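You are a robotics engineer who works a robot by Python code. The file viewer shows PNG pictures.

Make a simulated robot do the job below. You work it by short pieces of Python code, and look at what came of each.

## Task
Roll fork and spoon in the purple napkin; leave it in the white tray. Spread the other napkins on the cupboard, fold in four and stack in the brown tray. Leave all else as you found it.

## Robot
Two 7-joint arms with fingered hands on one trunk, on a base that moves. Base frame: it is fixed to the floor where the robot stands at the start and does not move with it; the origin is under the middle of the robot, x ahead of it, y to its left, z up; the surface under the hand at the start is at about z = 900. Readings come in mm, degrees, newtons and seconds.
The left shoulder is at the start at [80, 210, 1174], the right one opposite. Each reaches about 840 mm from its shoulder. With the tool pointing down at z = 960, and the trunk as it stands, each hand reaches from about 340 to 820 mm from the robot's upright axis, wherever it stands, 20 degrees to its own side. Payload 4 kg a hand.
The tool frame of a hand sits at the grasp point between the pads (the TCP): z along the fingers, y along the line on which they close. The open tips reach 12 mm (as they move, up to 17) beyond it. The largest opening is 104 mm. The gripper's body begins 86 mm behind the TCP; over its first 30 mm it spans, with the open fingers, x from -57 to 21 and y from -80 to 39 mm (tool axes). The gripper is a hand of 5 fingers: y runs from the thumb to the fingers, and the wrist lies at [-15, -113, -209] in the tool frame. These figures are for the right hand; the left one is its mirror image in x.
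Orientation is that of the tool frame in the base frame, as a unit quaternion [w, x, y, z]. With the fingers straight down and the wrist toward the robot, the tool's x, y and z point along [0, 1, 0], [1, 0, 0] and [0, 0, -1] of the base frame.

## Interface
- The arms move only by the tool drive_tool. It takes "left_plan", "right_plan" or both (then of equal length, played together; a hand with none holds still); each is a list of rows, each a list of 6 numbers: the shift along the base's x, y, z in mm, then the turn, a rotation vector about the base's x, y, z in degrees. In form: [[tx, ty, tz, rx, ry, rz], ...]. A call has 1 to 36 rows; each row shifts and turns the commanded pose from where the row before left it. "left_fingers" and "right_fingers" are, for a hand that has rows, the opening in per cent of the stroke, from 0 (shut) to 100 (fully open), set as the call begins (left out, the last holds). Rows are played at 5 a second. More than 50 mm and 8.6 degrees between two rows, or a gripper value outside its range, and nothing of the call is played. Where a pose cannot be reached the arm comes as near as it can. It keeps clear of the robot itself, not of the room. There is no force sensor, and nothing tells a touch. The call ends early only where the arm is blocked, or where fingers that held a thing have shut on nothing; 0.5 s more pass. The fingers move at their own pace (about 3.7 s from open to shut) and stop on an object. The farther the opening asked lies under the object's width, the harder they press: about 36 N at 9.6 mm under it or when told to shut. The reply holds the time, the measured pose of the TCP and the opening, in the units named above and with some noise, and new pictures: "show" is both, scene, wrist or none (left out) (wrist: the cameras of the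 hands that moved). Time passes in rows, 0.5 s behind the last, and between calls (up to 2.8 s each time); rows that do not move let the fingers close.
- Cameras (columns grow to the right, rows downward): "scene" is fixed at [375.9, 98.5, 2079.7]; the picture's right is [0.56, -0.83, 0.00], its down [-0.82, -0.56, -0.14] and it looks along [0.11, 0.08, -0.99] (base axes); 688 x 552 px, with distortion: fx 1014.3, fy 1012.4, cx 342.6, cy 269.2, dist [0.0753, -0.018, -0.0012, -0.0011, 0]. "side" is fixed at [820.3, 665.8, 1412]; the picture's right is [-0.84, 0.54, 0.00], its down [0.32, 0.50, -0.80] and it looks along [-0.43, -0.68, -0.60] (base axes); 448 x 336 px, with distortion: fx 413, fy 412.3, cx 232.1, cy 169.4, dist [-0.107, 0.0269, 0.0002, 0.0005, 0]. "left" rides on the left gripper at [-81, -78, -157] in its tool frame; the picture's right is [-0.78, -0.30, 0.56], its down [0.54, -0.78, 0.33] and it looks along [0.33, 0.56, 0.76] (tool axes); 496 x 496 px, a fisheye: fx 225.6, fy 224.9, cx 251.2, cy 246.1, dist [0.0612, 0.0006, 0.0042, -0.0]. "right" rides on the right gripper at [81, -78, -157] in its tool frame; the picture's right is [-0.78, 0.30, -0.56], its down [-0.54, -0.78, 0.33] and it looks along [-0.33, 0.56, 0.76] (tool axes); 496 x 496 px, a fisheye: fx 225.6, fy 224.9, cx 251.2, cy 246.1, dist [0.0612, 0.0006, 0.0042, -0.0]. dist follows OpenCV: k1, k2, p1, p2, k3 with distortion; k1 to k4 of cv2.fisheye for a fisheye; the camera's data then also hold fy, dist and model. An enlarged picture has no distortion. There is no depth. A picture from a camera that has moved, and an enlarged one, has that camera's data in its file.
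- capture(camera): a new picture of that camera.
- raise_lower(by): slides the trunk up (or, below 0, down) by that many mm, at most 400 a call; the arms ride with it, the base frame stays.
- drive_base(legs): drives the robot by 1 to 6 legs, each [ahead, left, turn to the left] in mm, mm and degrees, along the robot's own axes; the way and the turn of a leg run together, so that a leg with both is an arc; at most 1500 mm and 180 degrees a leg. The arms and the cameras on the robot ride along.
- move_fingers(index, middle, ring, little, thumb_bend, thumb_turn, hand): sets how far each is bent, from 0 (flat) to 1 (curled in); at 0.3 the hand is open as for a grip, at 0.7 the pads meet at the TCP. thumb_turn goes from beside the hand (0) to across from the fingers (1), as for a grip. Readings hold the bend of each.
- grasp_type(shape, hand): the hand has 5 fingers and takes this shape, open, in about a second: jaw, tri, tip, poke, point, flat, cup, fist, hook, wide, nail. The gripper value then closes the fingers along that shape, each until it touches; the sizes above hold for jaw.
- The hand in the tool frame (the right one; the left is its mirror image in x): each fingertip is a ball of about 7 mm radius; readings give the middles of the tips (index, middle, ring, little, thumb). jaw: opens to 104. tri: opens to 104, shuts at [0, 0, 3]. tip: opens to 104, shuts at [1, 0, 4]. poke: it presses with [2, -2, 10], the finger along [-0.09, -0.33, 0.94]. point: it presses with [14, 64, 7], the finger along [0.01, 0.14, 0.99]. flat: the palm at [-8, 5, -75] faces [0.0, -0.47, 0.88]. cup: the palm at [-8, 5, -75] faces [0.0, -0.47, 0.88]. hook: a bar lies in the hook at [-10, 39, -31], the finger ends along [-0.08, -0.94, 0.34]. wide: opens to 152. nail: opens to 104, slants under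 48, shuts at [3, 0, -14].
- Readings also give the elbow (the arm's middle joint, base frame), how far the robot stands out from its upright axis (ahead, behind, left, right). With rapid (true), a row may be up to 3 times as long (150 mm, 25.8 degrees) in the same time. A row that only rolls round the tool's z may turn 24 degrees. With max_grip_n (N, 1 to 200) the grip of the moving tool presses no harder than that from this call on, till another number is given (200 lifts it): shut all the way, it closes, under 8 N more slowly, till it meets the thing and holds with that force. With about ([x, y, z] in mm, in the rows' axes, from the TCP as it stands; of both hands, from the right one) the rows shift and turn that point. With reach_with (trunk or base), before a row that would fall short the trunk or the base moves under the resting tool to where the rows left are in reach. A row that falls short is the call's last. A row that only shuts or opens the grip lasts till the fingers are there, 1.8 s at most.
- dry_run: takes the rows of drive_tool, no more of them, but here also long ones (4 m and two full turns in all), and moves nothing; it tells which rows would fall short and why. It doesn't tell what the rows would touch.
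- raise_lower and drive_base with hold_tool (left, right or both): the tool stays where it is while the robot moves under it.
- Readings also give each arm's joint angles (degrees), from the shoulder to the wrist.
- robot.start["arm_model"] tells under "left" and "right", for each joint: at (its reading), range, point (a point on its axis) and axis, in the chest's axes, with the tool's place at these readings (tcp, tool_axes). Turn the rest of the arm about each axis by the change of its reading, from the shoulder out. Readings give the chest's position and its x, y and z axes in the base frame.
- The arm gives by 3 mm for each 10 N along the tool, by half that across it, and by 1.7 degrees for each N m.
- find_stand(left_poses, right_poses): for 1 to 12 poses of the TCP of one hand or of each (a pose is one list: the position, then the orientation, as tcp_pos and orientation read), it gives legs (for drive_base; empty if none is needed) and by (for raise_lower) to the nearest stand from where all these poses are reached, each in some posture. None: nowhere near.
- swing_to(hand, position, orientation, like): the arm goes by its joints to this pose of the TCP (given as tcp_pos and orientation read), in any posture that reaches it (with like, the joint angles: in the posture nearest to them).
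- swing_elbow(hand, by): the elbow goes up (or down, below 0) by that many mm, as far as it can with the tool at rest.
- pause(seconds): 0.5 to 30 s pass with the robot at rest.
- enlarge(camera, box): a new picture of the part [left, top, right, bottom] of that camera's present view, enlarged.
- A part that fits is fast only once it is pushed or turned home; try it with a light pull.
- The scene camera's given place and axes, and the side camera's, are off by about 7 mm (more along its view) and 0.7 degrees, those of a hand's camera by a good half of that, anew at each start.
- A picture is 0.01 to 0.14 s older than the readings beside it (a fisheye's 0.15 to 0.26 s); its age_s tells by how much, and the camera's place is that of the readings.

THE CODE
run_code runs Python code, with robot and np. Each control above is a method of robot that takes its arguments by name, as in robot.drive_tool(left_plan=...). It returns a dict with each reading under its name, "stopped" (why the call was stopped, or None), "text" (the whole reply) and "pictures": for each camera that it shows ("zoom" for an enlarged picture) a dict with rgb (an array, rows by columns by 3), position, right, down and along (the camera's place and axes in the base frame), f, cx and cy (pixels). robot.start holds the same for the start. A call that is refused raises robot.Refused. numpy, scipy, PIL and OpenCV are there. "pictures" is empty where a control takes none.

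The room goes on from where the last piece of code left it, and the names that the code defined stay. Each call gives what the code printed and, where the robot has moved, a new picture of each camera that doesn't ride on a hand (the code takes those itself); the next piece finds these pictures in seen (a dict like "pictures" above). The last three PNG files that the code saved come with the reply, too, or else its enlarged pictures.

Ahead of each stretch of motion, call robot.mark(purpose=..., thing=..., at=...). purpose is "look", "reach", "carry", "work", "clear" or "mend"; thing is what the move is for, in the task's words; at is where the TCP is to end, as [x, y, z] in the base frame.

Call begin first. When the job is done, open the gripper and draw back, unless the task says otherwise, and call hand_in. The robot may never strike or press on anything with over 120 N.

Request:
begin()

```text
The code runs in /workdir/runs/start0.
clock: 0.0
left_tcp_pos: [410.9, 353.3, 1083.1]
left_orientation: [0.0, 0.707, 0.707, 0.0]
left_gripper_width: 103.6
left_shape: jaw
left_bend: [0.3, 0.3, 0.3, 0.3, 0.3, 0.97]
left_fingertips: [[-6.0, 57.7, 2.9], [11.4, 58.5, 4.4], [28.2, 59.9, -0.1], [42.8, 56.8, -20.0], [0.0, -59.2, 2.0]]
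left_joint angles: [81.5, 78.4, -50.7, 114.4, 77.3, -97.1, 23.0]
left_elbow: [108.0, 500.0, 1101.0]
right_tcp_pos: [453.6, -62.8, 1094.4]
right_orientation: [0.0, 0.707, 0.707, -0.001]
right_gripper_width: 103.6
right_shape: jaw
right_bend: [0.3, 0.3, 0.3, 0.3, 0.3, 0.97]
right_fingertips: [[6.4, 57.9, 3.5], [-10.7, 59.3, 4.1], [-27.8, 59.3, -0.4], [-43.3, 57.0, -18.7], [0.0, -59.2, 2.1]]
right_joint angles: [-70.4, 80.5, 50.6, 108.7, -72.2, -98.3, -27.1]
right_elbow: [164.0, 72.0, 1112.0]
trunk travel left (down, up): [-549.0, 291.0]
robot x, y, heading: [-1.2, -2.8, 0.1]
stands out: [530.0, 270.0, 570.0, 290.0]
chest position: [2.2, 2.1, 1173.4]
chest axes: [[1.0, 0.0, -0.0019], [0.0, 1.0, -0.0018], [0.0019, 0.0018, 1.0]]
at 0 s; pictures: scene, side
```

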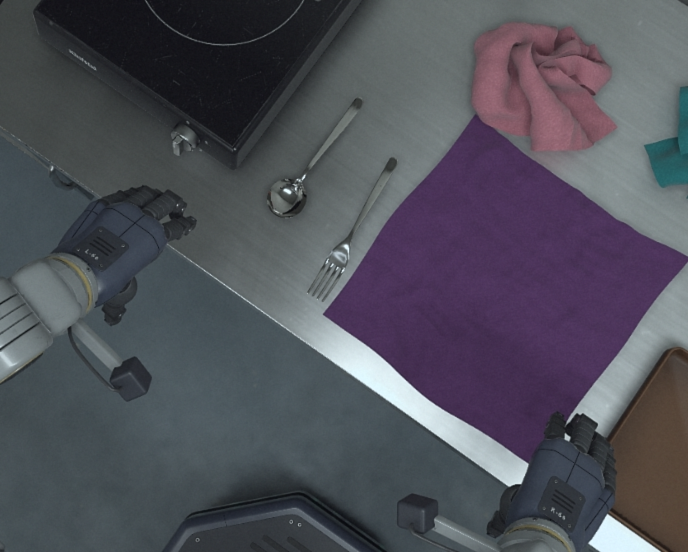

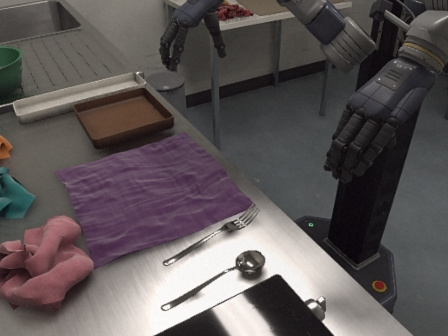

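```python
from PIL import Image
import cv2, os
print(robot.start.keys())
print(robot.start['arm_model'])
def save(p,name,scale=1):
    im=Image.fromarray(p['rgb'])
    if scale!=1: im=im.resize((int(im.width*scale),int(im.height*scale)),Image.LANCZOS)
    im.save(name)
P0={}
for c in ['left','right','scene','side']:
    r=robot.capture(camera=c); P0[c]=r['pictures'][c]
    print(c,{k:v for k,v in P0[c].items() if k!='rgb'})
save(P0['left'],'l.png',2);save(P0['right'],'r.png',2);save(P0['side'],'s.png',3)
```

```text
dict_keys(['stopped', 'text', 'clock', 'left_tcp_pos', 'left_orientation', 'left_gripper_width', 'left_shape', 'left_bend', 'left_fingertips', 'left_joint angles', 'left_elbow', 'right_tcp_pos', 'right_orientation', 'right_gripper_width', 'right_shape', 'right_bend', 'right_fingertips', 'right_joint angles', 'right_elbow', 'trunk travel left (down, up)', 'robot x, y, heading', 'stands out', 'chest position', 'chest axes', 'pictures', 'arm_model'])
{'left': {'at': [81.52, 78.38, -50.7, 114.36, 77.32, -97.05, 22.98], 'range': [[-107.0, 107.0], [-66.0, 124.0], [-147.0, 147.0], [2.0, 147.0], [-164.0, 164.0], [-115.0, 115.0], [-172.0, 172.0]], 'point': [[77.6, 207.8, 70.6], [77.8, 207.9, 0.6], [90.8, 295.1, -17.3], [105.6, 498.4, -71.7], [159.2, 443.3, -10.9], [292.5, 363.8, 121.5], [334.9, 363.9, 65.7]], 'axis': [[-0.0019, -0.0018, 1.0], [0.9891, -0.1475, 0.0016], [-0.1449, -0.9691, 0.1995], [0.6049, -0.2463, -0.7573], [-0.6535, 0.3898, -0.6488], [-0.3111, -0.9198, -0.2392], [-0.6045, -0.0026, 0.7966]], 'slides': [False, False, False, False, False, False, False], 'tcp': [406.7, 349.5, -87.4], 'tool_axes': [[0.0002, 1.0, 0.0035], [1.0, -0.0002, 0.0034], [0.0034, 0.0035, -1.0]]}, 'right': {'at': [-70.36, 80.52, 50.62, 108.72, -72.25, -98.3, -27.13], 'range': [[-107.0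, 107.0], [-66.0, 124.0], [-147.0, 147.0], [2.0, 147.0], [-164.0, 164.0], [-115.0, 115.0], [-172.0, 172.0]], 'point': [[77.6, -212.2, 69.9], [77.8, -212.1, -0.1], [107.6, -128.5, -14.8], [162.1, 69.9, -61.4], [210.0, 10.0, -0.3], [335.4, -82.3, 131.4], [377.7, -82.1, 75.6]], 'axis': [[0.0019, 0.0018, -1.0], [0.9418, -0.3362, 0.0012], [0.3319, 0.9292, -0.1625], [0.5562, -0.3319, -0.7619], [0.6151, -0.4521, 0.646], [-0.3627, -0.8897, -0.2774], [0.604, 0.0023, -0.797]], 'slides': [False, False, False, False, False, False, False], 'tcp': [449.5, -66.7, -77.4], 'tool_axes': [[-0.0009, 1.0, 0.0022], [1.0, 0.0009, 0.0027], [0.0027, 0.0022, -1.0]]}}
left {'position': array([ 333.2,  273. , 1240.2]), 'right': array([-0.2964, -0.7758, -0.5571]), 'down': array([-0.7765,  0.5353, -0.3324]), 'along': array([ 0.5561,  0.3341, -0.761 ]), 'f': 225.6, 'cx': 251.2, 'cy': 246.1, 'fy': 224.9, 'dist': array([ 0.0612,  0.0006,  0.0042, -0.    ]), 'model': 'fisheye', 'age_s': 0.209}
right {'position': array([ 375.7,   18.3, 1251.7]), 'right': array([ 0.297 , -0.7753,  0.5574]), 'down': array([-0.7766, -0.5357, -0.3315]), 'along': array([ 0.5556, -0.3344, -0.7612]), 'f': 225.6, 'cx': 251.2, 'cy': 246.1, 'fy': 224.9, 'dist': array([ 0.0612,  0.0006,  0.0042, -0.    ]), 'model': 'fisheye', 'age_s': 0.239}
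scene {'position': array([ 375.9,   98.5, 2079.7]), 'right': array([ 0.5612, -0.8277,  0.    ]), 'down': array([-0.8198, -0.5559, -0.1376]), 'along': array([ 0.1139,  0.0772, -0.9905]), 'f': 1014.3, 'cx': 342.6, 'cy': 269.2, 'fy': 1012.4, 'dist': array([ 0.0753, -0.018 , -0.0012, -0.0011,  0.    ]), 'model': 'radial', 'age_s': 0.045}
side {'position': array([ 820.3,  665.8, 1412. ]), 'right': array([-0.8445,  0.5355,  0.    ]), 'down': array([ 0.3191,  0.5032, -0.8031]), 'along': array([-0.43  , -0.6782, -0.5959]), 'f': 413.0, 'cx': 232.1, 'cy': 169.4, 'fy': 412.3, 'dist': array([-0.107 ,  0.0269,  0.0002,  0.0005,  0.    ]), 'model': 'radial', 'age_s': 0.022}
at 0 s; pictures: l.png, r.png, s.png
```

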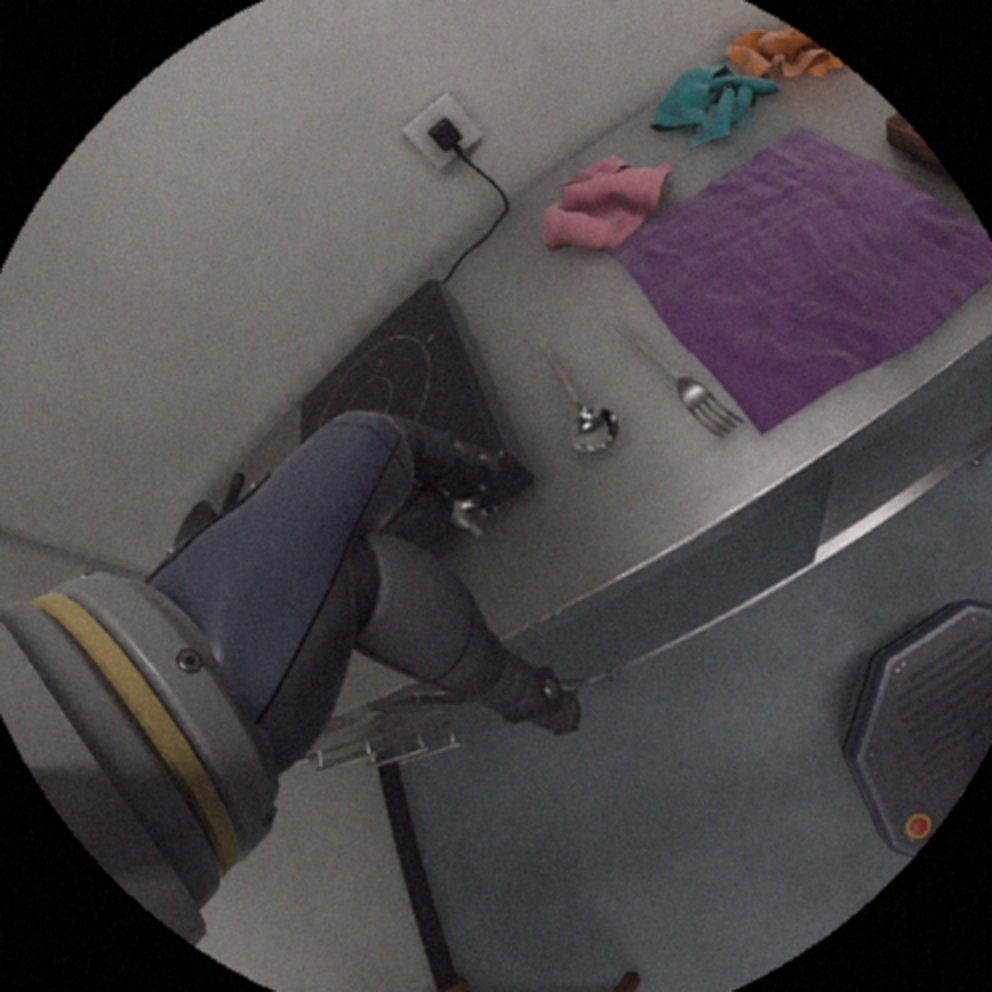

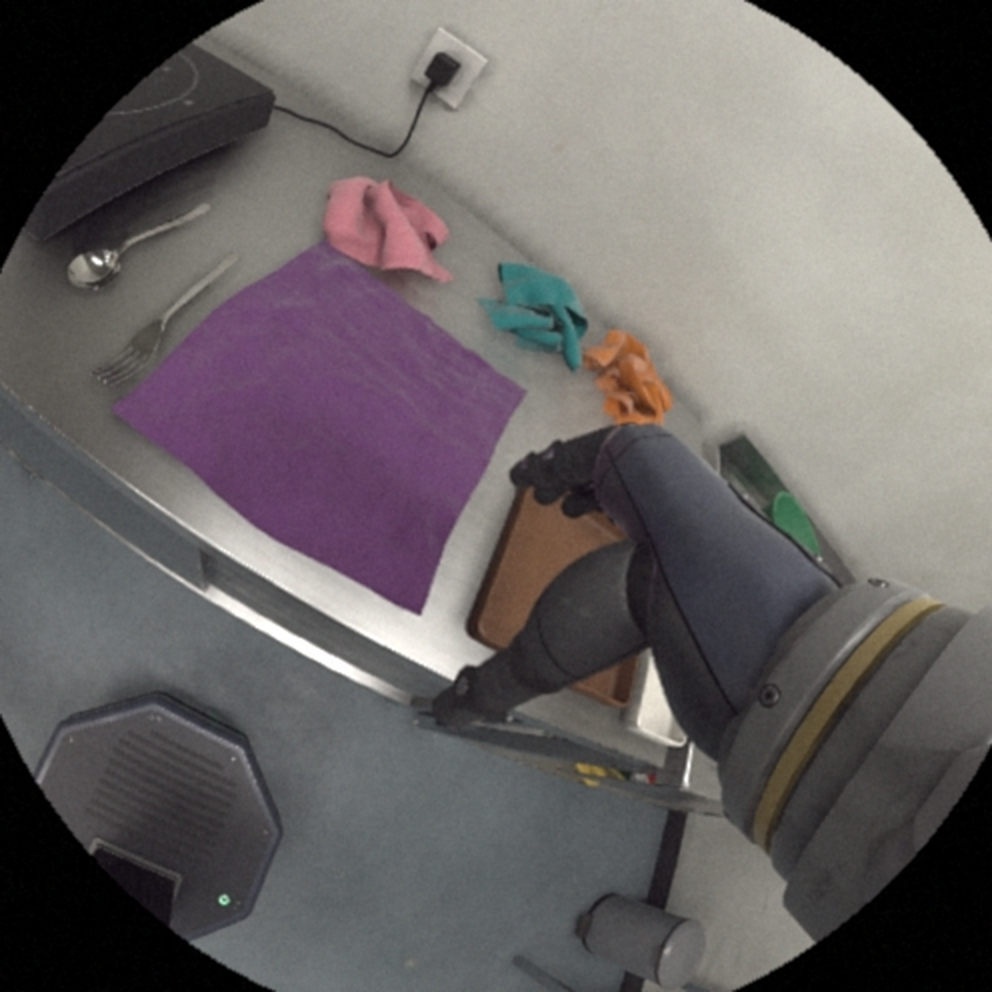

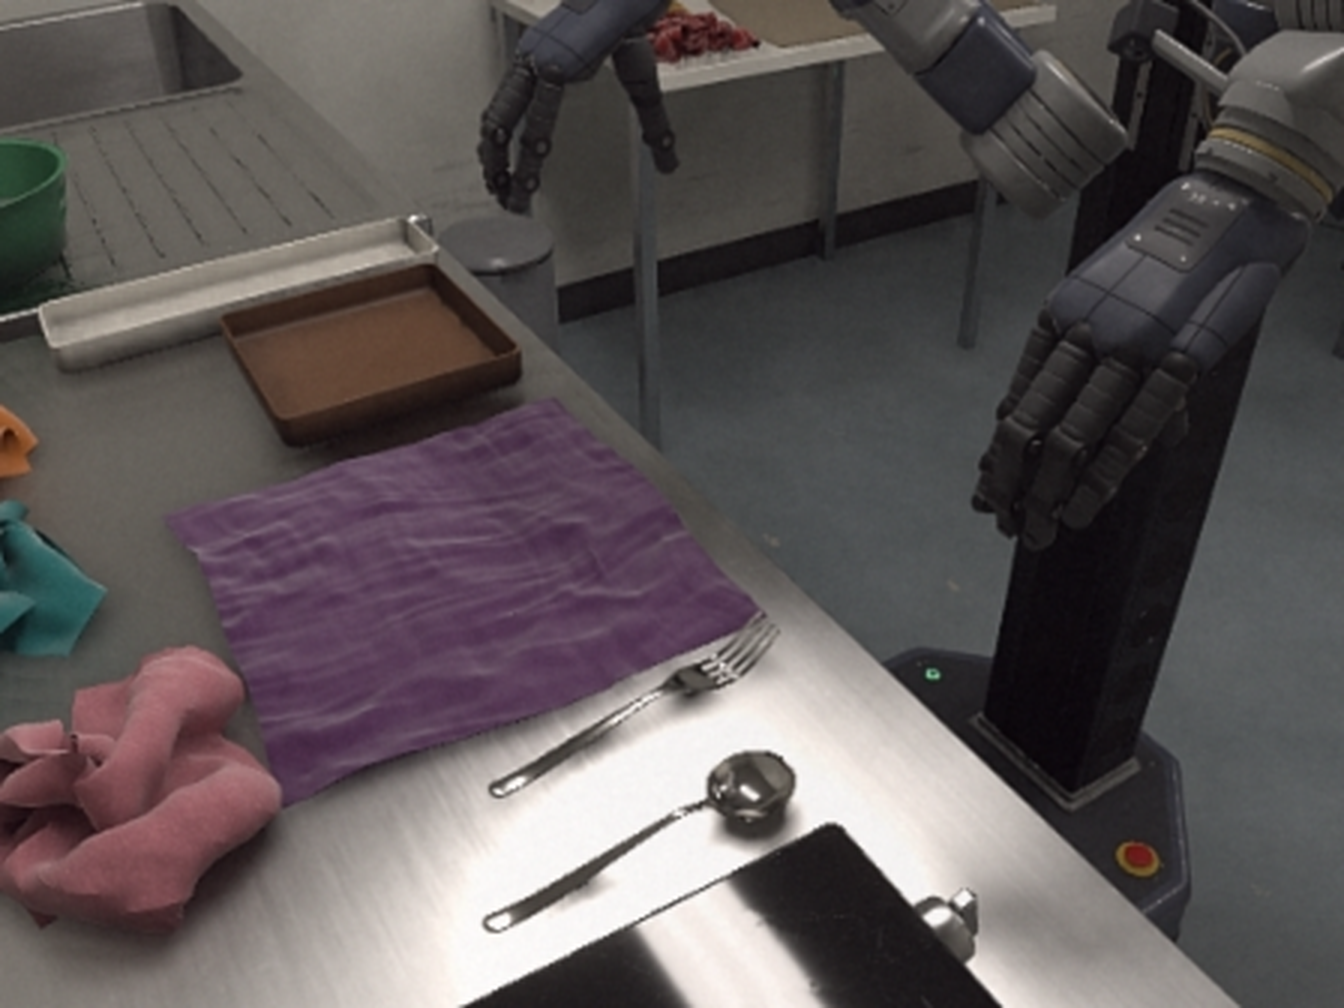

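```python
from PIL import ImageDraw
from scipy.spatial.transform import Rotation as Rot
def proj(p,X):
    X=np.asarray(X,float); d=X-p['position']
    x=d@p['right']; y=d@p['down']; z=d@p['along']
    fx=p['f']; fy=p.get('fy',fx); m=p.get('model',None); k=p.get('dist',None)
    if m=='fisheye':
        r=np.hypot(x,y)+1e-9; th=np.arctan2(r,z)
        td=th*(1+k[0]*th**2+k[1]*th**4+k[2]*th**6+k[3]*th**8)
        u=td*x/r; v=td*y/r
    else:
        z=np.where(z>1,z,1e-3)
        a=x/z;b=y/z
        if k is not None and np.any(k):
            r2=a*a+b*b; s=1+k[0]*r2+k[1]*r2**2+k[4]*r2**3
            u=a*s+2*k[2]*a*b+k[3]*(r2+2*a*a); v=b*s+k[2]*(r2+2*b*b)+2*k[3]*a*b
            u=np.where(r2<1.2,u,99)
        else: u,v=a,b
    return np.stack([fx*u+p['cx'],fy*v+p['cy']],-1)
def ray(p,uv):
    fx=p['f']; fy=p.get('fy',fx); m=p.get('model',None); k=p.get('dist',None)
    K=np.array([[fx,0,p['cx']],[0,fy,p['cy']],[0,0,1.]])
    if m=='fisheye':
        u=(uv[0]-p['cx'])/fx; v=(uv[1]-p['cy'])/fy; td=np.hypot(u,v)+1e-9; th=td
        for i in range(30): th=td/(1+k[0]*th**2+k[1]*th**4+k[2]*th**6+k[3]*th**8)
        c=np.array([np.sin(th)*u/td,np.sin(th)*v/td,np.cos(th)])
    else:
        if k is None: k=np.zeros(5)
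        a=cv2.undistortPoints(np.array([[uv]],float),K,np.array(k,float))[0,0]; c=np.array([a[0],a[1],1])
    d=c[0]*p['right']+c[1]*p['down']+c[2]*p['along']
    return d/np.linalg.norm(d)
def bp(p,uv,z=900):
    d=ray(p,uv); return p['position']+d*(z-p['position'][2])/d[2]
def tri(obs):
    A=np.zeros((3,3));b=np.zeros(3)
    for p,uv in obs:
        d=ray(p,uv);M=np.eye(3)-np.outer(d,d);A+=M;b+=M@p['position']
    X=np.linalg.solve(A,b)
    return X.round(1),[round(float(np.linalg.norm(np.cross(X-p['position'],ray(p,uv)))),1) for p,uv in obs]
def ortho(p,xr=(300,950),yr=(-650,450),z=900,s=1.0,grid=50,gain=1.0):
    xs=np.arange(xr[1],xr[0],-1/s); ys=np.arange(yr[1],yr[0],-1/s)
    Y,X=np.meshgrid(ys,xs); uv=proj(p,np.stack([X,Y,np.full_like(X,z)],-1)).astype(np.float32)
    im=cv2.remap(p['rgb'],uv[...,0],uv[...,1],cv2.INTER_CUBIC)
    im=np.clip(im.astype(float)*gain,0,255).astype(np.uint8)
    im=Image.fromarray(im); 
    if grid:
        d=ImageDraw.Draw(im,'RGBA')
        for x in range(int(np.ceil(xr[0]/grid))*grid,int(xr[1]),grid):
            r=(xr[1]-x)*s; d.line([(0,r),(im.width,r)],fill=(255,255,0,60)); d.text((2,r-11),str(x),fill=(255,255,0,255))
        for y in range(int(np.ceil(yr[0]/grid))*grid,int(yr[1]),grid):
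            c=(yr[1]-y)*s; d.line([(c,0),(c,im.height)],fill=(255,255,0,60)); d.text((c+2,2),str(y),fill=(255,255,0,255))
    return im
np.set_printoptions(precision=1,suppress=True)
ortho(P0['scene'],s=1.2,gain=1.3).save('a.png');ortho(P0['side'],s=1.2,gain=1.3).save('b.png');ortho(P0['right'],s=1.2,gain=1.2).save('c.png')
```

```text
at 0 s; pictures: a.png, b.png, c.png
```

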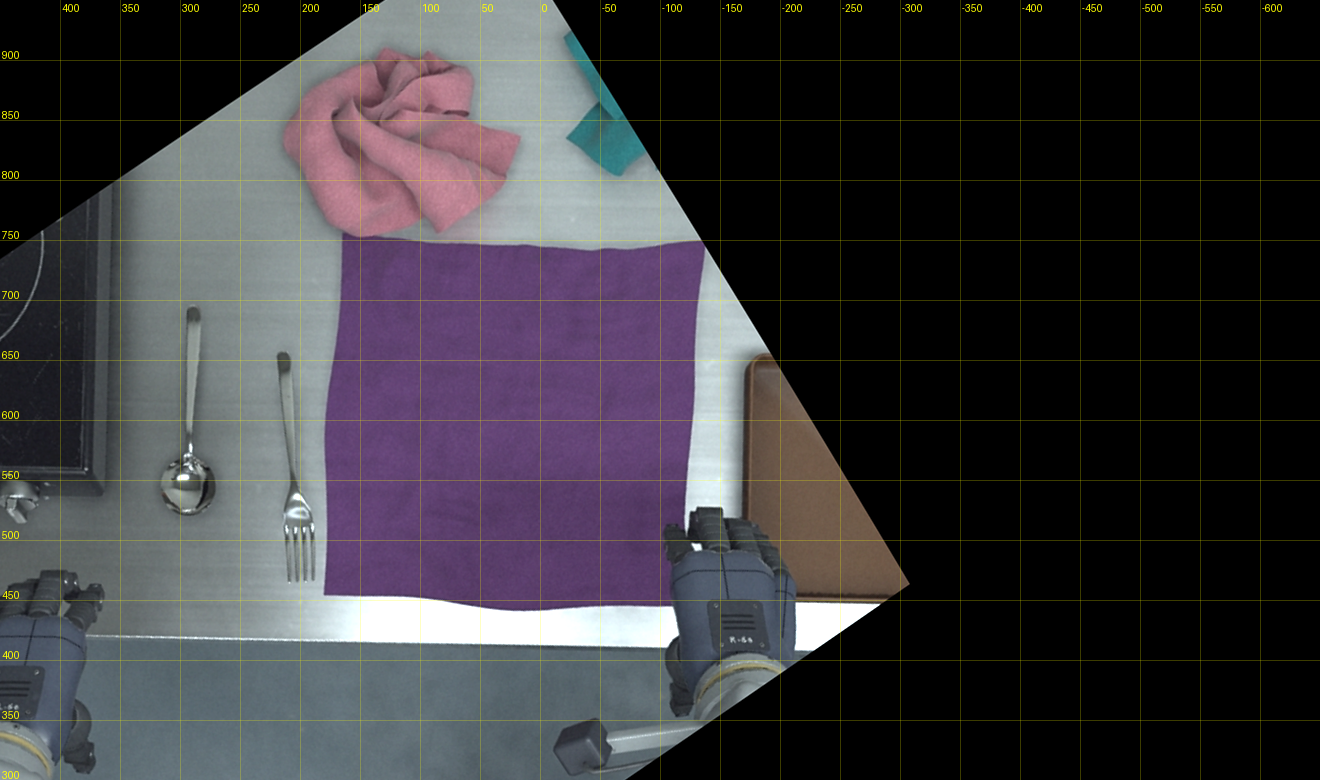

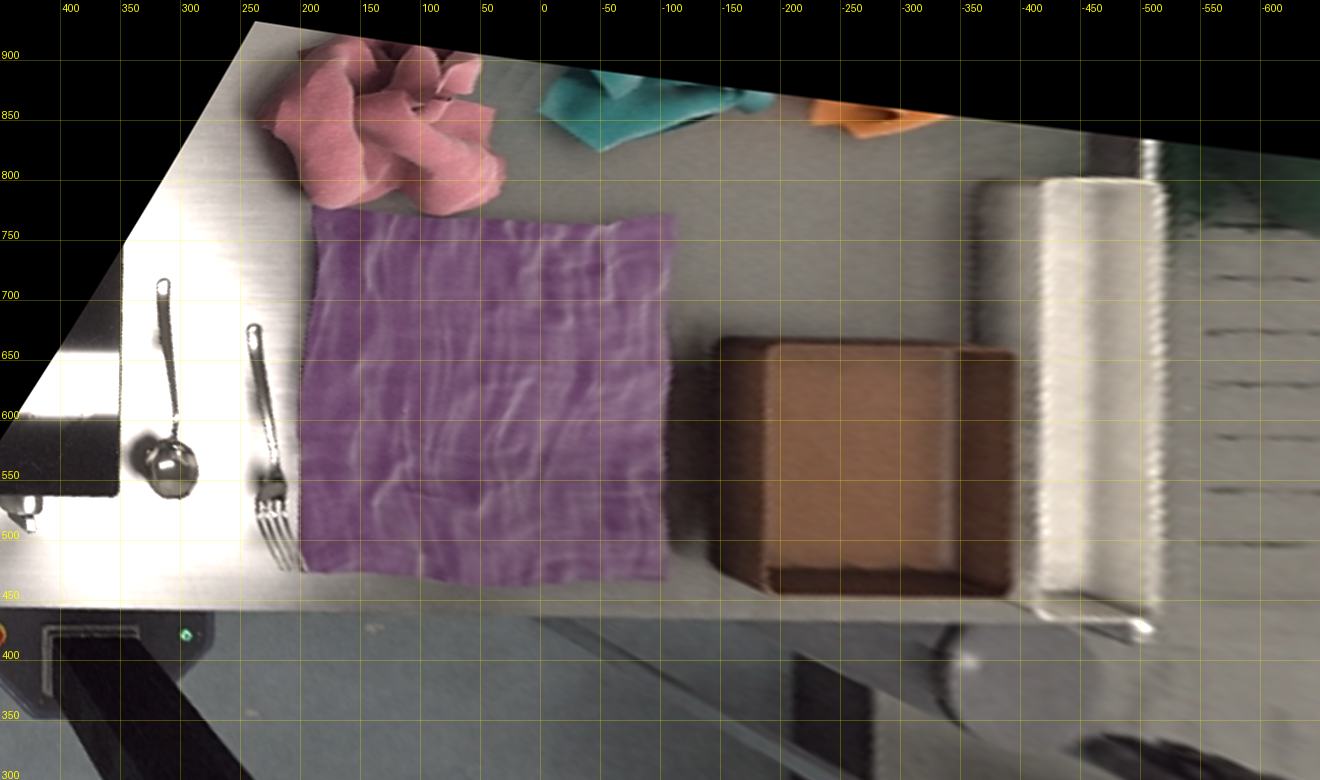

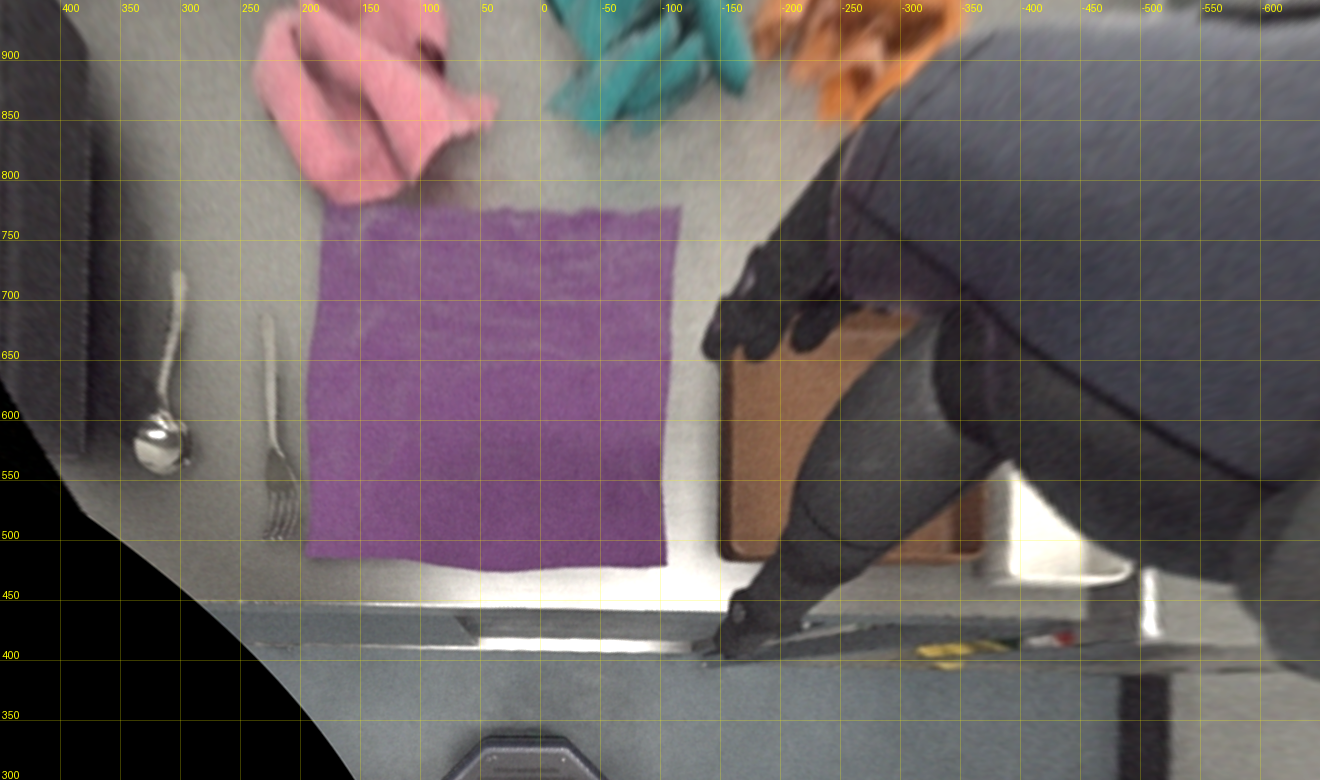

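```python
import time
def zoom(cam,box):
    r=robot.enlarge(camera=cam,box=[int(b) for b in box]); return r['pictures']['zoom']
Z={}
Z['sc1']=zoom('scene',[240,80,440,330])
Z['sc2']=zoom('scene',[450,0,688,200])
Z['sd1']=zoom('side',[130,170,300,330])
for k,v in Z.items(): print(k,v['rgb'].shape,{a:b for a,b in v.items() if a!='rgb'})
save(Z['sc1'],'a.png');save(Z['sc2'],'b.png');save(Z['sd1'],'c.png')
```

```text
sc1 (548, 688, 3) {'position': array([ 375.9,   98.5, 2079.7]), 'right': array([ 0.6, -0.8,  0. ]), 'down': array([-0.8, -0.6, -0.1]), 'along': array([ 0.1,  0.1, -1. ]), 'f': 2224.6, 'cx': 349.5, 'cy': 414.2, 'age_s': 0.045}
sc2 (548, 688, 3) {'position': array([ 375.9,   98.5, 2079.7]), 'right': array([ 0.6, -0.8,  0. ]), 'down': array([-0.8, -0.6, -0.1]), 'along': array([ 0.1,  0.1, -1. ]), 'f': 2788.9, 'cx': -274.1, 'cy': 736.4, 'age_s': 0.045}
sd1 (333, 448, 3) {'position': array([ 820.3,  665.8, 1412. ]), 'right': array([-0.8,  0.5,  0. ]), 'down': array([ 0.3,  0.5, -0.8]), 'along': array([-0.4, -0.7, -0.6]), 'f': 838.3, 'cx': 259.8, 'cy': -1.4, 'age_s': 0.022}
at 0 s; pictures: a.png, b.png, c.png
```

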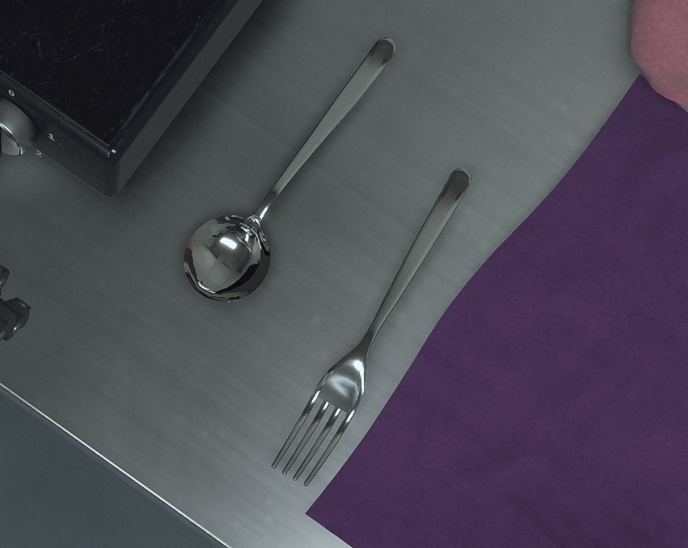

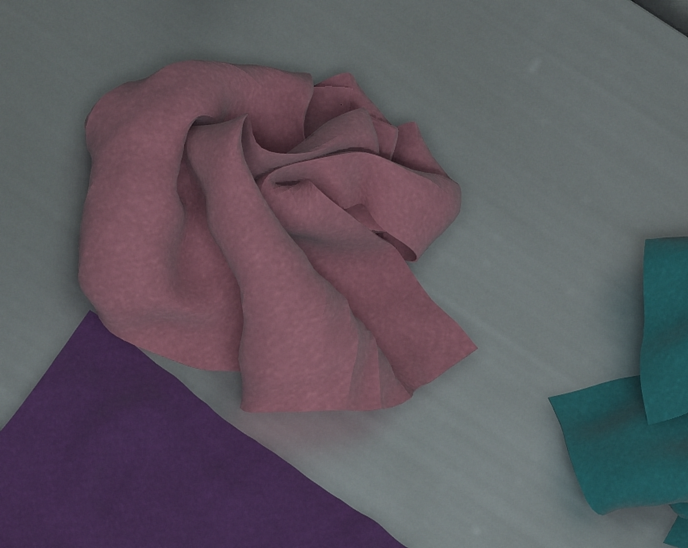

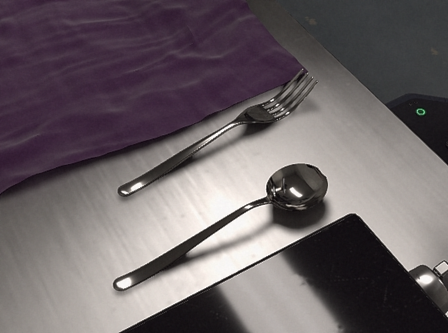

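```python
np.set_printoptions(precision=3,suppress=True)
def zoom_at(cam,uv,half):
    H,W=P0[cam]['rgb'].shape[:2]
    hw=half; hh=half*H/W
    l=min(max(uv[0]-hw,0),W-2*hw); t=min(max(uv[1]-hh,0),H-2*hh)
    return zoom(cam,[l,t,l+2*hw,t+2*hh])
def crop(p,c,half,size=300,gain=1.5):
    # crop around c (pixel of p), returns image with ticks in p's pixel coords
    s=size/(2*half)
    M=np.array([[s,0,size/2-s*c[0]],[0,s,size/2-s*c[1]]])
    im=cv2.warpAffine(p['rgb'],M,(size,size),flags=cv2.INTER_CUBIC)
    im=Image.fromarray(np.clip(im*float(gain),0,255).astype(np.uint8)); return im
def sheet(ims,cols,labels=None):
    w,h=ims[0].size; rows=(len(ims)+cols-1)//cols
    S=Image.new('RGB',(w*cols,h*rows))
    for i,im in enumerate(ims):
        S.paste(im,((i%cols)*w,(i//cols)*h))
    d=ImageDraw.Draw(S)
    for i in range(len(ims)):
        d.rectangle([(i%cols)*w,(i//cols)*h,(i%cols+1)*w,(i//cols+1)*h],outline=(0,0,0))
        if labels: d.text(((i%cols)*w+3,(i//cols)*h+3),labels[i],fill=(255,255,0))
    return S
guess={'scene':{'A':(324,314),'B':(477,114),'C':(686,259),'fe':(393,158),'se':(359,99),'hob':(236,150)},
'side':{'A':(255,205),'B':(95,268),'C':(56,173),'D':(185,133),'fe':(164,264),'se':(162,308),'hob':(278,275)},
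'left':{'A':(381,217),'B':(306,127),'C':(400,64),'fe':(306,160),'se':(270,171),'hob':(266,238)},
'right':{'A':(56,205),'B':(162,121),'C':(263,196),'D':(210,307),'fe':(118,128),'se':(104,104)}}
CZ={};ims=[];labs=[]
for cam,g in guess.items():
    for n,uv in g.items():
        z=zoom_at(cam,uv,{'scene':57,'side':37,'left':41,'right':41}[cam])
        X=P0[cam]['position']+500*ray(P0[cam],uv); c=proj(z,X)
        CZ[cam,n]=(z,c); ims.append(crop(z,c,50,200,1.6)); labs.append(f'{cam} {n}')
print(CZ['left','A'][0]['rgb'].shape,{a:b for a,b in CZ['left','A'][0].items() if a!='rgb'})
sheet(ims,7,labs).save('a.png')
```

```text
(496, 496, 3) {'position': array([ 333.2,  273. , 1240.2]), 'right': array([-0.296, -0.776, -0.557]), 'down': array([-0.776,  0.535, -0.332]), 'along': array([ 0.556,  0.334, -0.761]), 'f': 957.7, 'cx': -394.0, 'cy': 400.8, 'age_s': 0.209}
at 0 s; pictures: a.png
```

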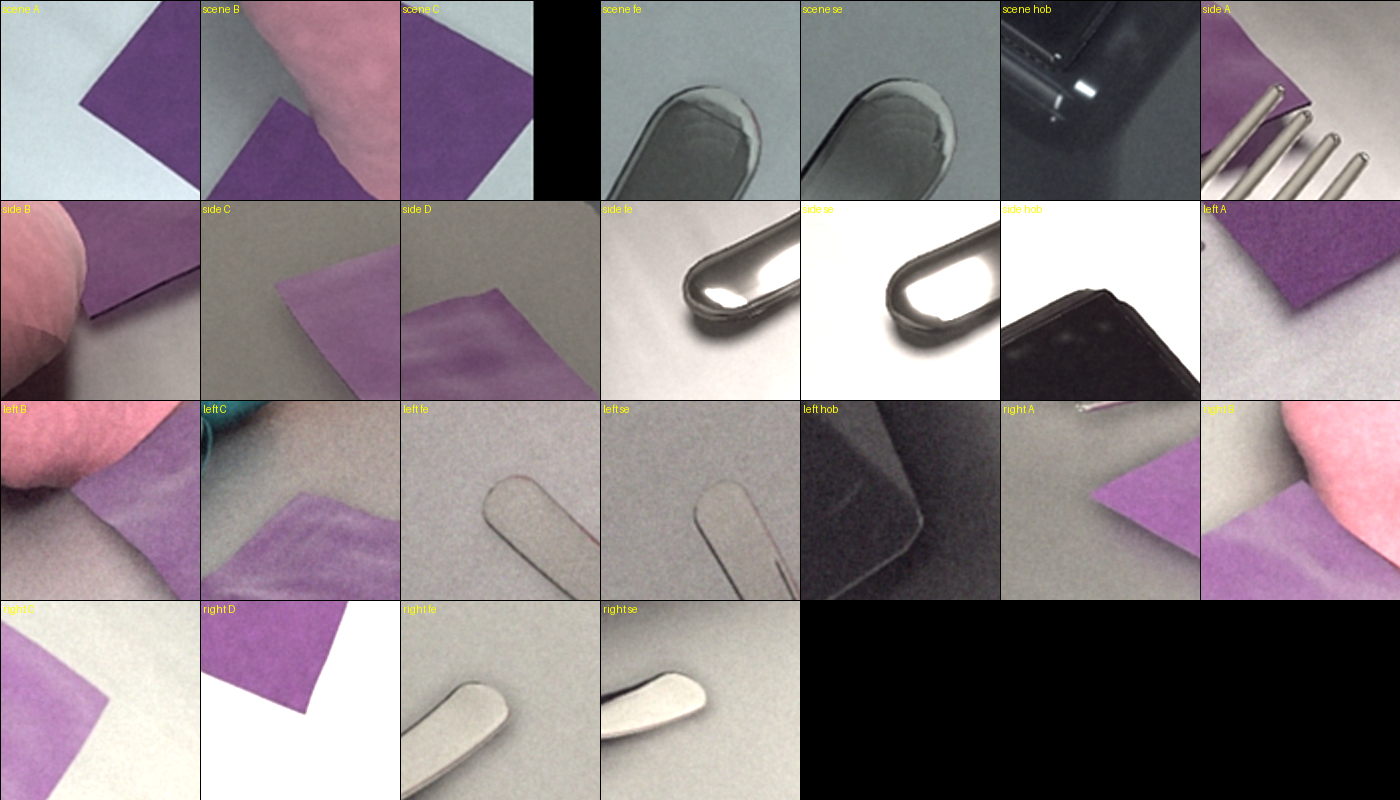

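```python
from scipy.optimize import least_squares
pick={'scene':{'A':(79,104),'B':(79,97),'fe':(140,90),'se':(128,83)},
'side':{'A':(111,103),'B':(91,118),'C':(74,85),'D':(97,88),'fe':(85,95),'se':(88,100)},
'left':{'A':(96,112),'B':(70,91),'C':(102,91),'fe':(97,85),'se':(110,86)},
'right':{'A':(91,95),'B':(102,81),'C':(109,99),'D':(105,113),'fe':(97,91),'se':(97,80)}}
OBS=[]  # cam, picture meta, uv, name, sigma(mm at point)
def meta(p): return {k:v for k,v in p.items() if k!='rgb'}
for cam,g in pick.items():
    for n,uv in g.items():
        z,c=CZ[cam,n]; OBS.append((cam,meta(z),c+(np.array(uv)-100)*0.5,n,0.5 if n in 'ABCD' else 1.0))
CAMS=['scene','side','left','right']
CAL={c:np.zeros(6) for c in CAMS}
def corr(p,e):
    R=np.stack([p['right'],p['down'],p['along']],1)
    U,_,Vt=np.linalg.svd(R);R=U@Vt
    R2=R@Rot.from_rotvec(np.radians(e[3:])).as_matrix()
    q=dict(p); q['position']=p['position']+R@e[:3]; q['right'],q['down'],q['along']=R2[:,0],R2[:,1],R2[:,2]
    return q
def C(p,cam): return corr(p,CAL[cam])
ONT={'A':1.5,'B':1.5,'C':1.5,'D':1.5}   # points near table: height over it
KNOWN={}
def solve(verbose=True):
    global ZT,PTS
    names=sorted({o[3] for o in OBS if o[3] not in KNOWN})
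    X0=[]
    for n in names:
        ob=[(C(o[1],o[0]),o[2]) for o in OBS if o[3]==n]
        X0.append(bp(ob[0][0],ob[0][1],900) if (n in ONT or len(ob)<2) else tri(ob)[0])
    x0=np.r_[np.concatenate([CAL[c] for c in CAMS]),900,np.ravel(X0)]
    def res(x):
        r=[];pts={n:x[25+3*i:28+3*i] for i,n in enumerate(names)}
        for n,(v,s) in KNOWN.items(): pts[n]=v
        for i,c in enumerate(CAMS):
            e=x[6*i:6*i+6]; s=[4.5,4.5,7,.45,.45,.45] if i<2 else [2.5,2.5,3.5,.25,.25,.25]
            r+=list(e/np.array(s))
        for cam,p,uv,n,s in OBS:
            i=CAMS.index(cam);q=corr(p,x[6*i:6*i+6]); d=np.linalg.norm(pts[n]-q['position'])
            if 'rayc' not in p: pass
            r+=list(np.cross(ray(q,uv),pts[n]-q['position'])/s)
        for n,h in ONT.items():
            if n in pts: r.append((pts[n][2]-x[24]-h)/0.7)
        r.append((x[24]-ZPRI[0])/ZPRI[1])
        return np.array(r)
    S=least_squares(res,x0,loss='soft_l1',f_scale=2)
    cov=np.linalg.inv(S.jac.T@S.jac); sd=np.sqrt(np.diag(cov))
    for i,c in enumerate(CAMS): CAL[c]=S.x[6*i:6*i+6]
    ZT=S.x[24]; PTS={n:S.x[25+3*i:28+3*i] for i,n in enumerate(names)}
    if verbose:
        for i,c in enumerate(CAMS): print(c,CAL[c].round(2),sd[6*i:6*i+6].round(2))
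        print('ZT',ZT,sd[24],'cost',S.cost)
        for i,n in enumerate(names): print(n,PTS[n].round(1),sd[25+3*i:28+3*i].round(1))
        print([(o[0],o[3],round(float(np.linalg.norm(S.fun[24+3*j:27+3*j])*o[4]),1)) for j,o in enumerate(OBS)])
ZPRI=(900,10)
solve()
```

```text
scene [ 0.37 -4.62  4.87  1.5   0.05 -0.26] [4.05 5.19 5.46 0.27 0.21 0.21]
side [-2.93  1.04 -1.26 -0.18 -0.57  0.4 ] [3.1  3.3  4.46 0.18 0.21 0.17]
left [ 0.58 -0.09  0.54  0.15 -0.06  0.16] [2.05 1.96 2.46 0.19 0.19 0.17]
right [ 0.14  1.3  -5.24  0.29  0.02 -0.07] [2.08 2.11 2.55 0.21 0.18 0.16]
ZT 896.3369303397459 3.6099157016479873 cost 10.747951776817251
A [485.  199.2 898.4] [2.3 2.  3.5]
B [789.9 185.5 897.2] [3.5 2.3 3.6]
C [ 784.2 -120.2  897.8] [3.8 3.3 3.7]
D [ 477.7 -107.8  898. ] [2.5 3.1 3.7]
fe [690.9 233.8 898.1] [3.  2.2 3.6]
se [728.6 309.5 898.6] [3.2 2.3 3.6]
[('scene', 'A', 0.1), ('scene', 'B', 0.1), ('scene', 'fe', 0.4), ('scene', 'se', 0.5), ('side', 'A', 0.1), ('side', 'B', 0.1), ('side', 'C', 0.1), ('side', 'D', 0.2), ('side', 'fe', 0.2), ('side', 'se', 0.2), ('left', 'A', 0.3), ('left', 'B', 0.4), ('left', 'C', 0.2), ('left', 'fe', 0.2), ('left', 'se', 0.2), ('right', 'A', 0.3), ('right', 'B', 0.4), ('right', 'C', 0.2), ('right', 'D', 0.2), ('right', 'fe', 0.3), ('right', 'se', 0.2)]
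at 0 s; pictures: none, as the robot has not moved
```

```python
ST=dict(robot.start)
def Rq(q): return Rot.from_quat([q[1],q[2],q[3],q[0]])
def tips(st,h):
    return np.array(st[h+'_tcp_pos'])+Rq(st[h+'_orientation']).apply(np.array(st[h+'_fingertips']))
def draw_pts(p,cam,Xs,rad=7,scale=1,gain=1.6):
    q=C(p,cam); im=Image.fromarray(np.clip(p['rgb']*float(gain),0,255).astype(np.uint8))
    if scale!=1: im=im.resize((int(im.width*scale),int(im.height*scale)),Image.LANCZOS)
    d=ImageDraw.Draw(im)
    for X in Xs:
        uv=(proj(q,X)+0.5)*scale-0.5; r=rad*p['f']*scale/((X-q['position'])@q['along'])
        d.ellipse([uv[0]-r,uv[1]-r,uv[0]+r,uv[1]+r],outline=(0,255,0))
    return im
def zoom3(cam,X,half,pic=None):
    p=pic or P0[cam]
    return zoom_at(cam,proj(C(p,cam),X),half)
ims=[]
for cam,h,half in [('side','right',55),('side','left',60),('scene','right',70),('scene','left',80)]:
    T=tips(ST,h); z=zoom3(cam,(T[1]+T[4])/2,half); ims.append(draw_pts(z,cam,T,gain=2.2).resize((688,530)))
sheet(ims,2).save('a.png')
ims=[]
for h in ['left','right']:
    T=tips(ST,h)
    for i in (0,4):
        z=zoom3(h,T[i],50); ims.append(draw_pts(z,h,T,gain=2.0))
sheet(ims,2).save('b.png')
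```

```text
at 0 s; pictures: a.png, b.png
```

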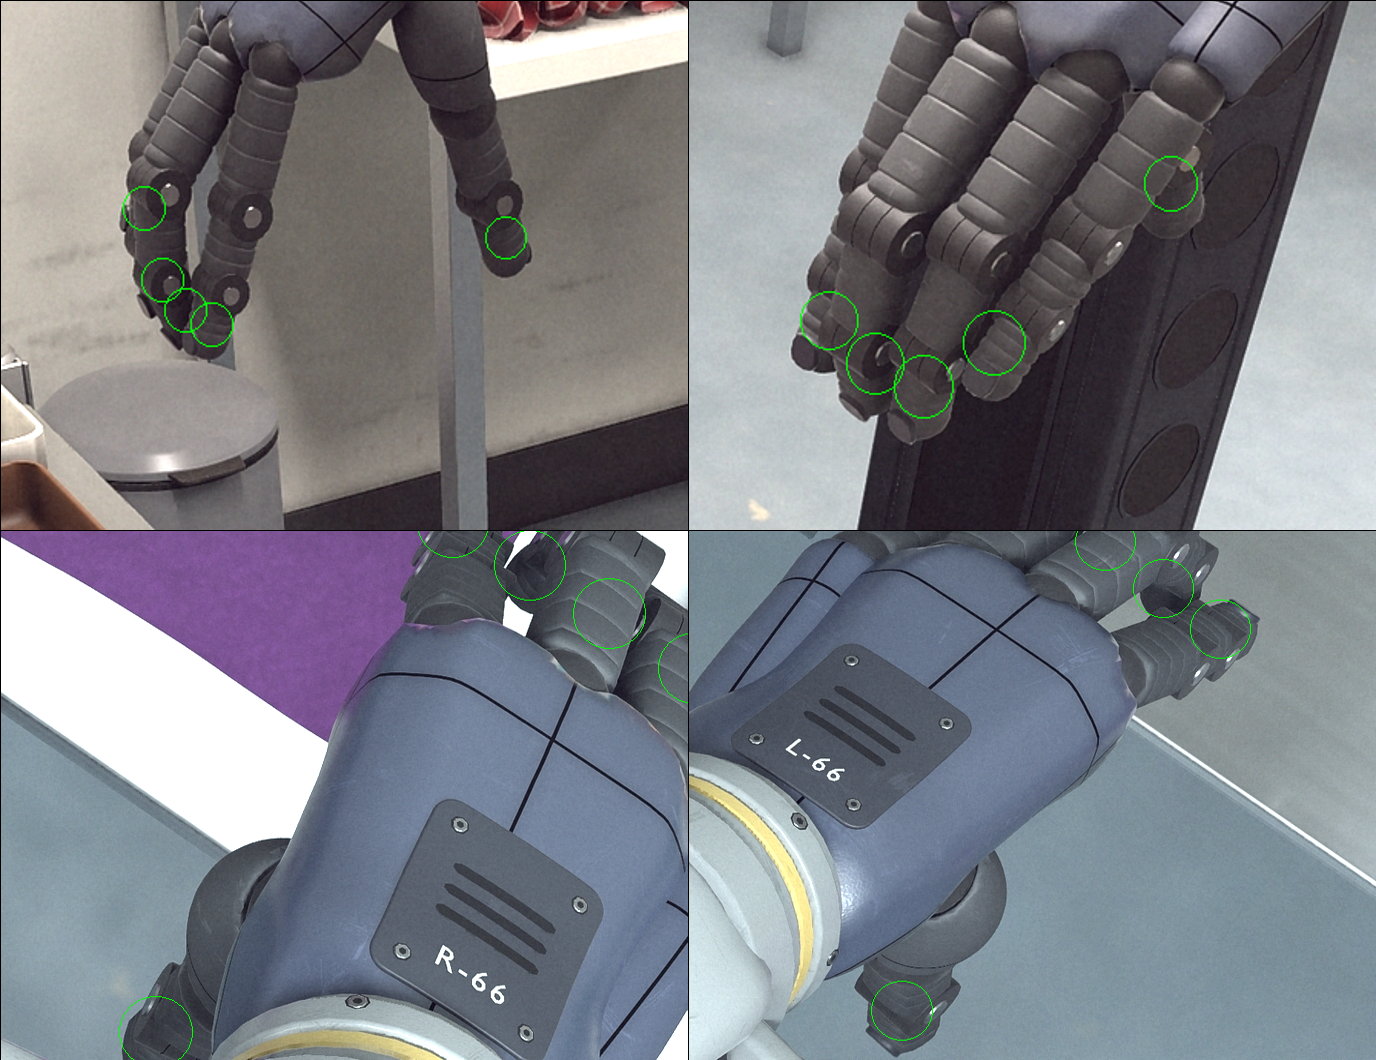

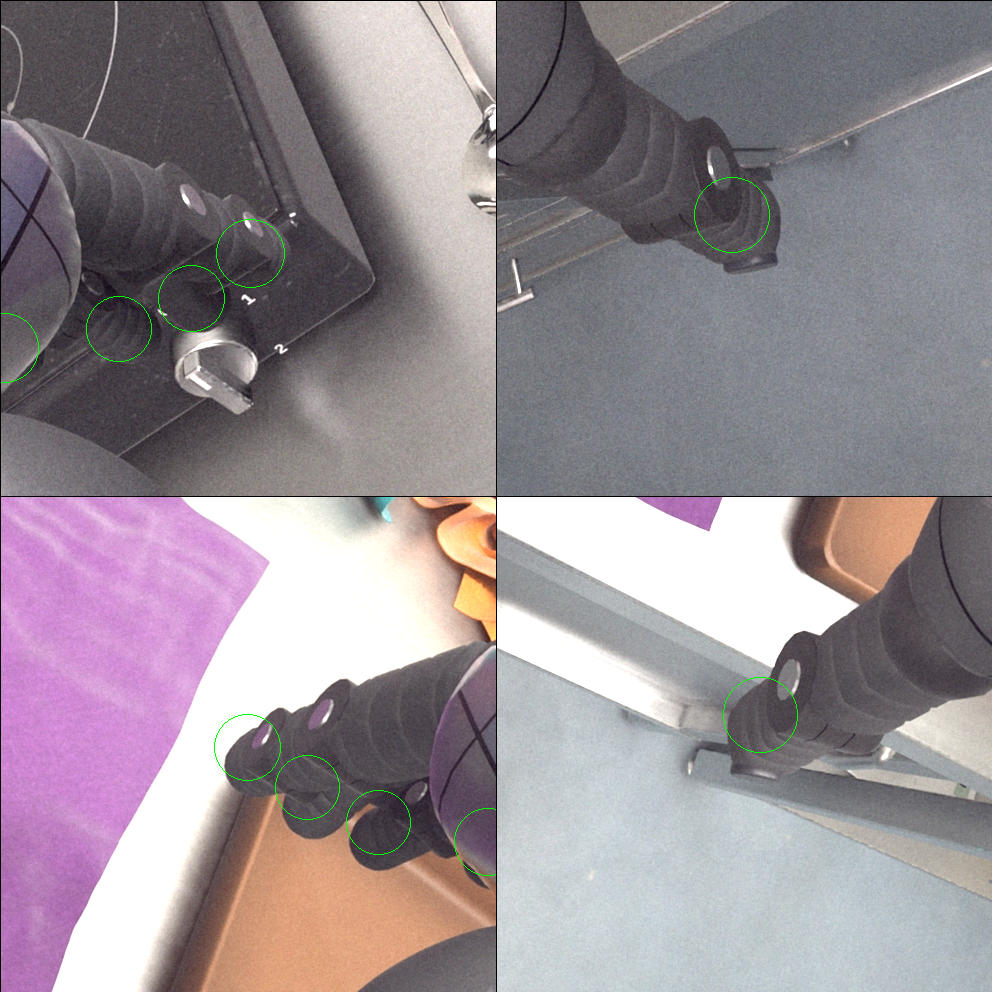

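```python
TOBS=[] # cam, meta, uv, toolpoint name, sigma, hand, pos, quat
def addknown(cam,z,uv,X,s=1.2):
    n='k%d'%len(KNOWN); KNOWN[n]=(np.array(X),0); OBS.append((cam,meta(z),np.array(uv,float),n,s))
zs={}
for cam,h,half in [('side','right',55),('side','left',60),('scene','right',70),('scene','left',80)]:
    T=tips(ST,h); zs[cam,h]=zoom3(cam,(T[1]+T[4])/2,half)
for h in ['left','right']:
    T=tips(ST,h)
    for i in (0,4): zs[h,i]=zoom3(h,T[i],50)
def un(z,uv,off): 
    H,W=z['rgb'].shape[:2]; return np.array([(uv[0]-off[0]+.5)*W/688-.5,(uv[1]-off[1]+.5)*H/530-.5])
TR=tips(ST,'right');TL=tips(ST,'left')
z=zs['side','right']
for i,uv in [(0,(205,338)),(4,(506,255))]: addknown('side',z,un(z,uv,(0,0)),TR[i])
z=zs['side','left']
for i,uv in [(2,(919,413)),(1,(865,393)),(3,(995,372)),(4,(1172,211))]: addknown('side',z,un(z,uv,(688,0)),TL[i])
addknown('left',zs['left',0],(252,260),TL[0]);addknown('left',zs['left',4],(747-496,229),TL[4])
for i,uv in [(0,(256,765)),(1,(315,806)),(2,(381,838))]: addknown('right',zs['right',0],(uv[0],uv[1]-496),TR[i])
addknown('right',zs['right',4],(762-496,738-496),TR[4])
for n,a,b in [('s1',(460,824),(947,723)),('s2',(580,904),(851,660)),('s3',(402,950),(853,804)),('s4',(526,1032),(756,739)),('s5',(358,1001),(799,820))]:
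    z=zs['scene','right'];TOBS.append(('scene',meta(z),un(z,a,(0,530)),n,0.7,'right',np.array(ST['right_tcp_pos']),ST['right_orientation']))
    z=zs['scene','left'];TOBS.append(('scene',meta(z),un(z,b,(688,530)),n,0.7,'left',np.array(ST['left_tcp_pos']),ST['left_orientation']))
def solve(verbose=True):
    global ZT,PTS,TP
    names=sorted({o[3] for o in OBS if o[3] not in KNOWN}); tn=sorted({o[3] for o in TOBS})
    X0=[]
    for n in names:
        ob=[(C(o[1],o[0]),o[2]) for o in OBS if o[3]==n]
        X0.append(bp(ob[0][0],ob[0][1],900) if (n in ONT or len(ob)<2) else tri(ob)[0])
    X0+= [np.array([0,-10,-120.])]*len(tn)
    x0=np.r_[np.concatenate([CAL[c] for c in CAMS]),900,np.ravel(X0)]
    def cray(p,uv):
        R=np.stack([p['right'],p['down'],p['along']],1); c=np.linalg.solve(R,ray(p,uv)); U,_,Vt=np.linalg.svd(R)
        return U@Vt,c/np.linalg.norm(c)
    pre=[cray(o[1],o[2]) for o in OBS+TOBS]
    TRm=[Rq(o[7]).as_matrix() for o in TOBS]
    def res(x):
        r=[];pts={n:x[25+3*i:28+3*i] for i,n in enumerate(names+tn)}
        for n,(v,s) in KNOWN.items(): pts[n]=v
        for i,c in enumerate(CAMS):
            e=x[6*i:6*i+6]; s=[5,5,8,.7,.7,.7] if i<2 else [3,3,4.5,.4,.4,.4]
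            r+=list(e/np.array(s))
        dR=[Rot.from_rotvec(np.radians(x[6*i+3:6*i+6])).as_matrix() for i in range(4)]
        for j,o in enumerate(OBS+TOBS):
            i=CAMS.index(o[0]);R,c=pre[j]; X=pts[o[3]]
            if j>=len(OBS): X=o[6]+TRm[j-len(OBS)]@(X*np.array([1 if o[5]=='right' else -1,1,1]))
            r+=list(np.cross(R@dR[i]@c,X-o[1]['position']-R@x[6*i:6*i+3])/o[4])
        for n,h in ONT.items():
            if n in pts: r.append((pts[n][2]-x[24]-h)/0.7)
        r.append((x[24]-ZPRI[0])/ZPRI[1])
        return np.array(r)
    S=least_squares(res,x0,loss='soft_l1',f_scale=2)
    cov=np.linalg.pinv(S.jac.T@S.jac); sd=np.sqrt(np.diag(cov))
    for i,c in enumerate(CAMS): CAL[c]=S.x[6*i:6*i+6]
    ZT=S.x[24]; PTS={n:S.x[25+3*i:28+3*i] for i,n in enumerate(names+tn)}
    if verbose:
        for i,c in enumerate(CAMS): print(c,CAL[c].round(2),sd[6*i:6*i+6].round(2))
        print('ZT',ZT,sd[24],'cost',S.cost)
        for i,n in enumerate(names+tn): print(n,PTS[n].round(1),sd[25+3*i:28+3*i].round(1))
        print([(o[0],o[3],round(float(np.linalg.norm(S.fun[24+3*j:27+3*j])*o[4]),1)) for j,o in enumerate(OBS+TOBS)])
solve()
```

```text
scene [ 2.46 -1.86 12.39  1.71 -0.16 -0.36] [4.44 4.96 4.44 0.25 0.22 0.13]
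side [-1.12 -4.94  2.43 -0.2  -0.57  0.23] [2.33 1.85 2.5  0.16 0.17 0.13]
left [-0.3  -1.24  0.19  0.29 -0.26 -0.  ] [1.16 1.18 1.59 0.2  0.22 0.13]
right [-0.61 -1.5  -7.32  0.59 -0.08 -0.06] [1.04 1.07 1.17 0.22 0.2  0.14]
ZT 905.186598452034 1.253769926966071 cost 25.091009979680766
A [484.4 200.8 907.2] [0.8 0.8 1.1]
B [785.2 188.1 906.1] [1.5 1.1 1.4]
C [ 780.1 -112.8  906.5] [1.4 1.6 1.4]
D [ 478.  -101.2  907. ] [0.9 1.2 1.3]
fe [687.4 235.5 906.9] [1.4 1.1 1.5]
se [724.6 310.1 907.5] [1.5 1.1 1.6]
s1 [ -3.7  -0.3 -99. ] [ 4.8  1.8 19.2]
s2 [ -27.5   -0.6 -102. ] [ 5.3  1.8 19.2]
s3 [  -3.6  -25.5 -118. ] [ 4.8  1.6 18.9]
s4 [ -27.9  -25.6 -118.9] [ 5.3  1.6 18.8]
s5 [   8.1  -36.7 -176.2] [ 5.4  2.  21.2]
[('scene', 'A', 0.2), ('scene', 'B', 0.1), ('scene', 'fe', 0.4), ('scene', 'se', 0.6), ('side', 'A', 0.3), ('side', 'B', 0.2), ('side', 'C', 0.2), ('side', 'D', 0.2), ('side', 'fe', 0.2), ('side', 'se', 0.1), ('left', 'A', 0.3), ('left', 'B', 0.2), ('left', 'C', 0.1), ('left', 'fe', 0.1), ('left', 'se', 0.6), ('right', 'A', 0.1), ('right', 'B', 0.2), ('right', 'C', 0.2), ('right', 'D', 0.1), ('right', 'fe', 0.3), ('right', 'se', 0.1), ('side', 'k0', 0.7), ('side', 'k1', 1.4), ('side', 'k2', 0.5), ('side', 'k3', 1.8), ('side', 'k4', 0.8), ('side', 'k5', 0.7), ('left', 'k6', 1.5), ('left', 'k7', 1.8), ('right', 'k8', 0.8), ('right', 'k9', 0.6), ('right', 'k10', 0.6), ('right', 'k11', 1.7), ('scene', 's1', 0.3), ('scene', 's1', 0.3), ('scene', 's2', 0.3), ('scene', 's2', 0.3), ('scene', 's3', 0.4), ('scene', 's3', 0.4), ('scene', 's4', 0.4), ('scene', 's4', 0.4), ('scene', 's5', 2.6), ('scene', 's5', 2.3)]
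at 0 s; pictures: 047_zoom.png, 048_zoom.png, 049_zoom.png
```

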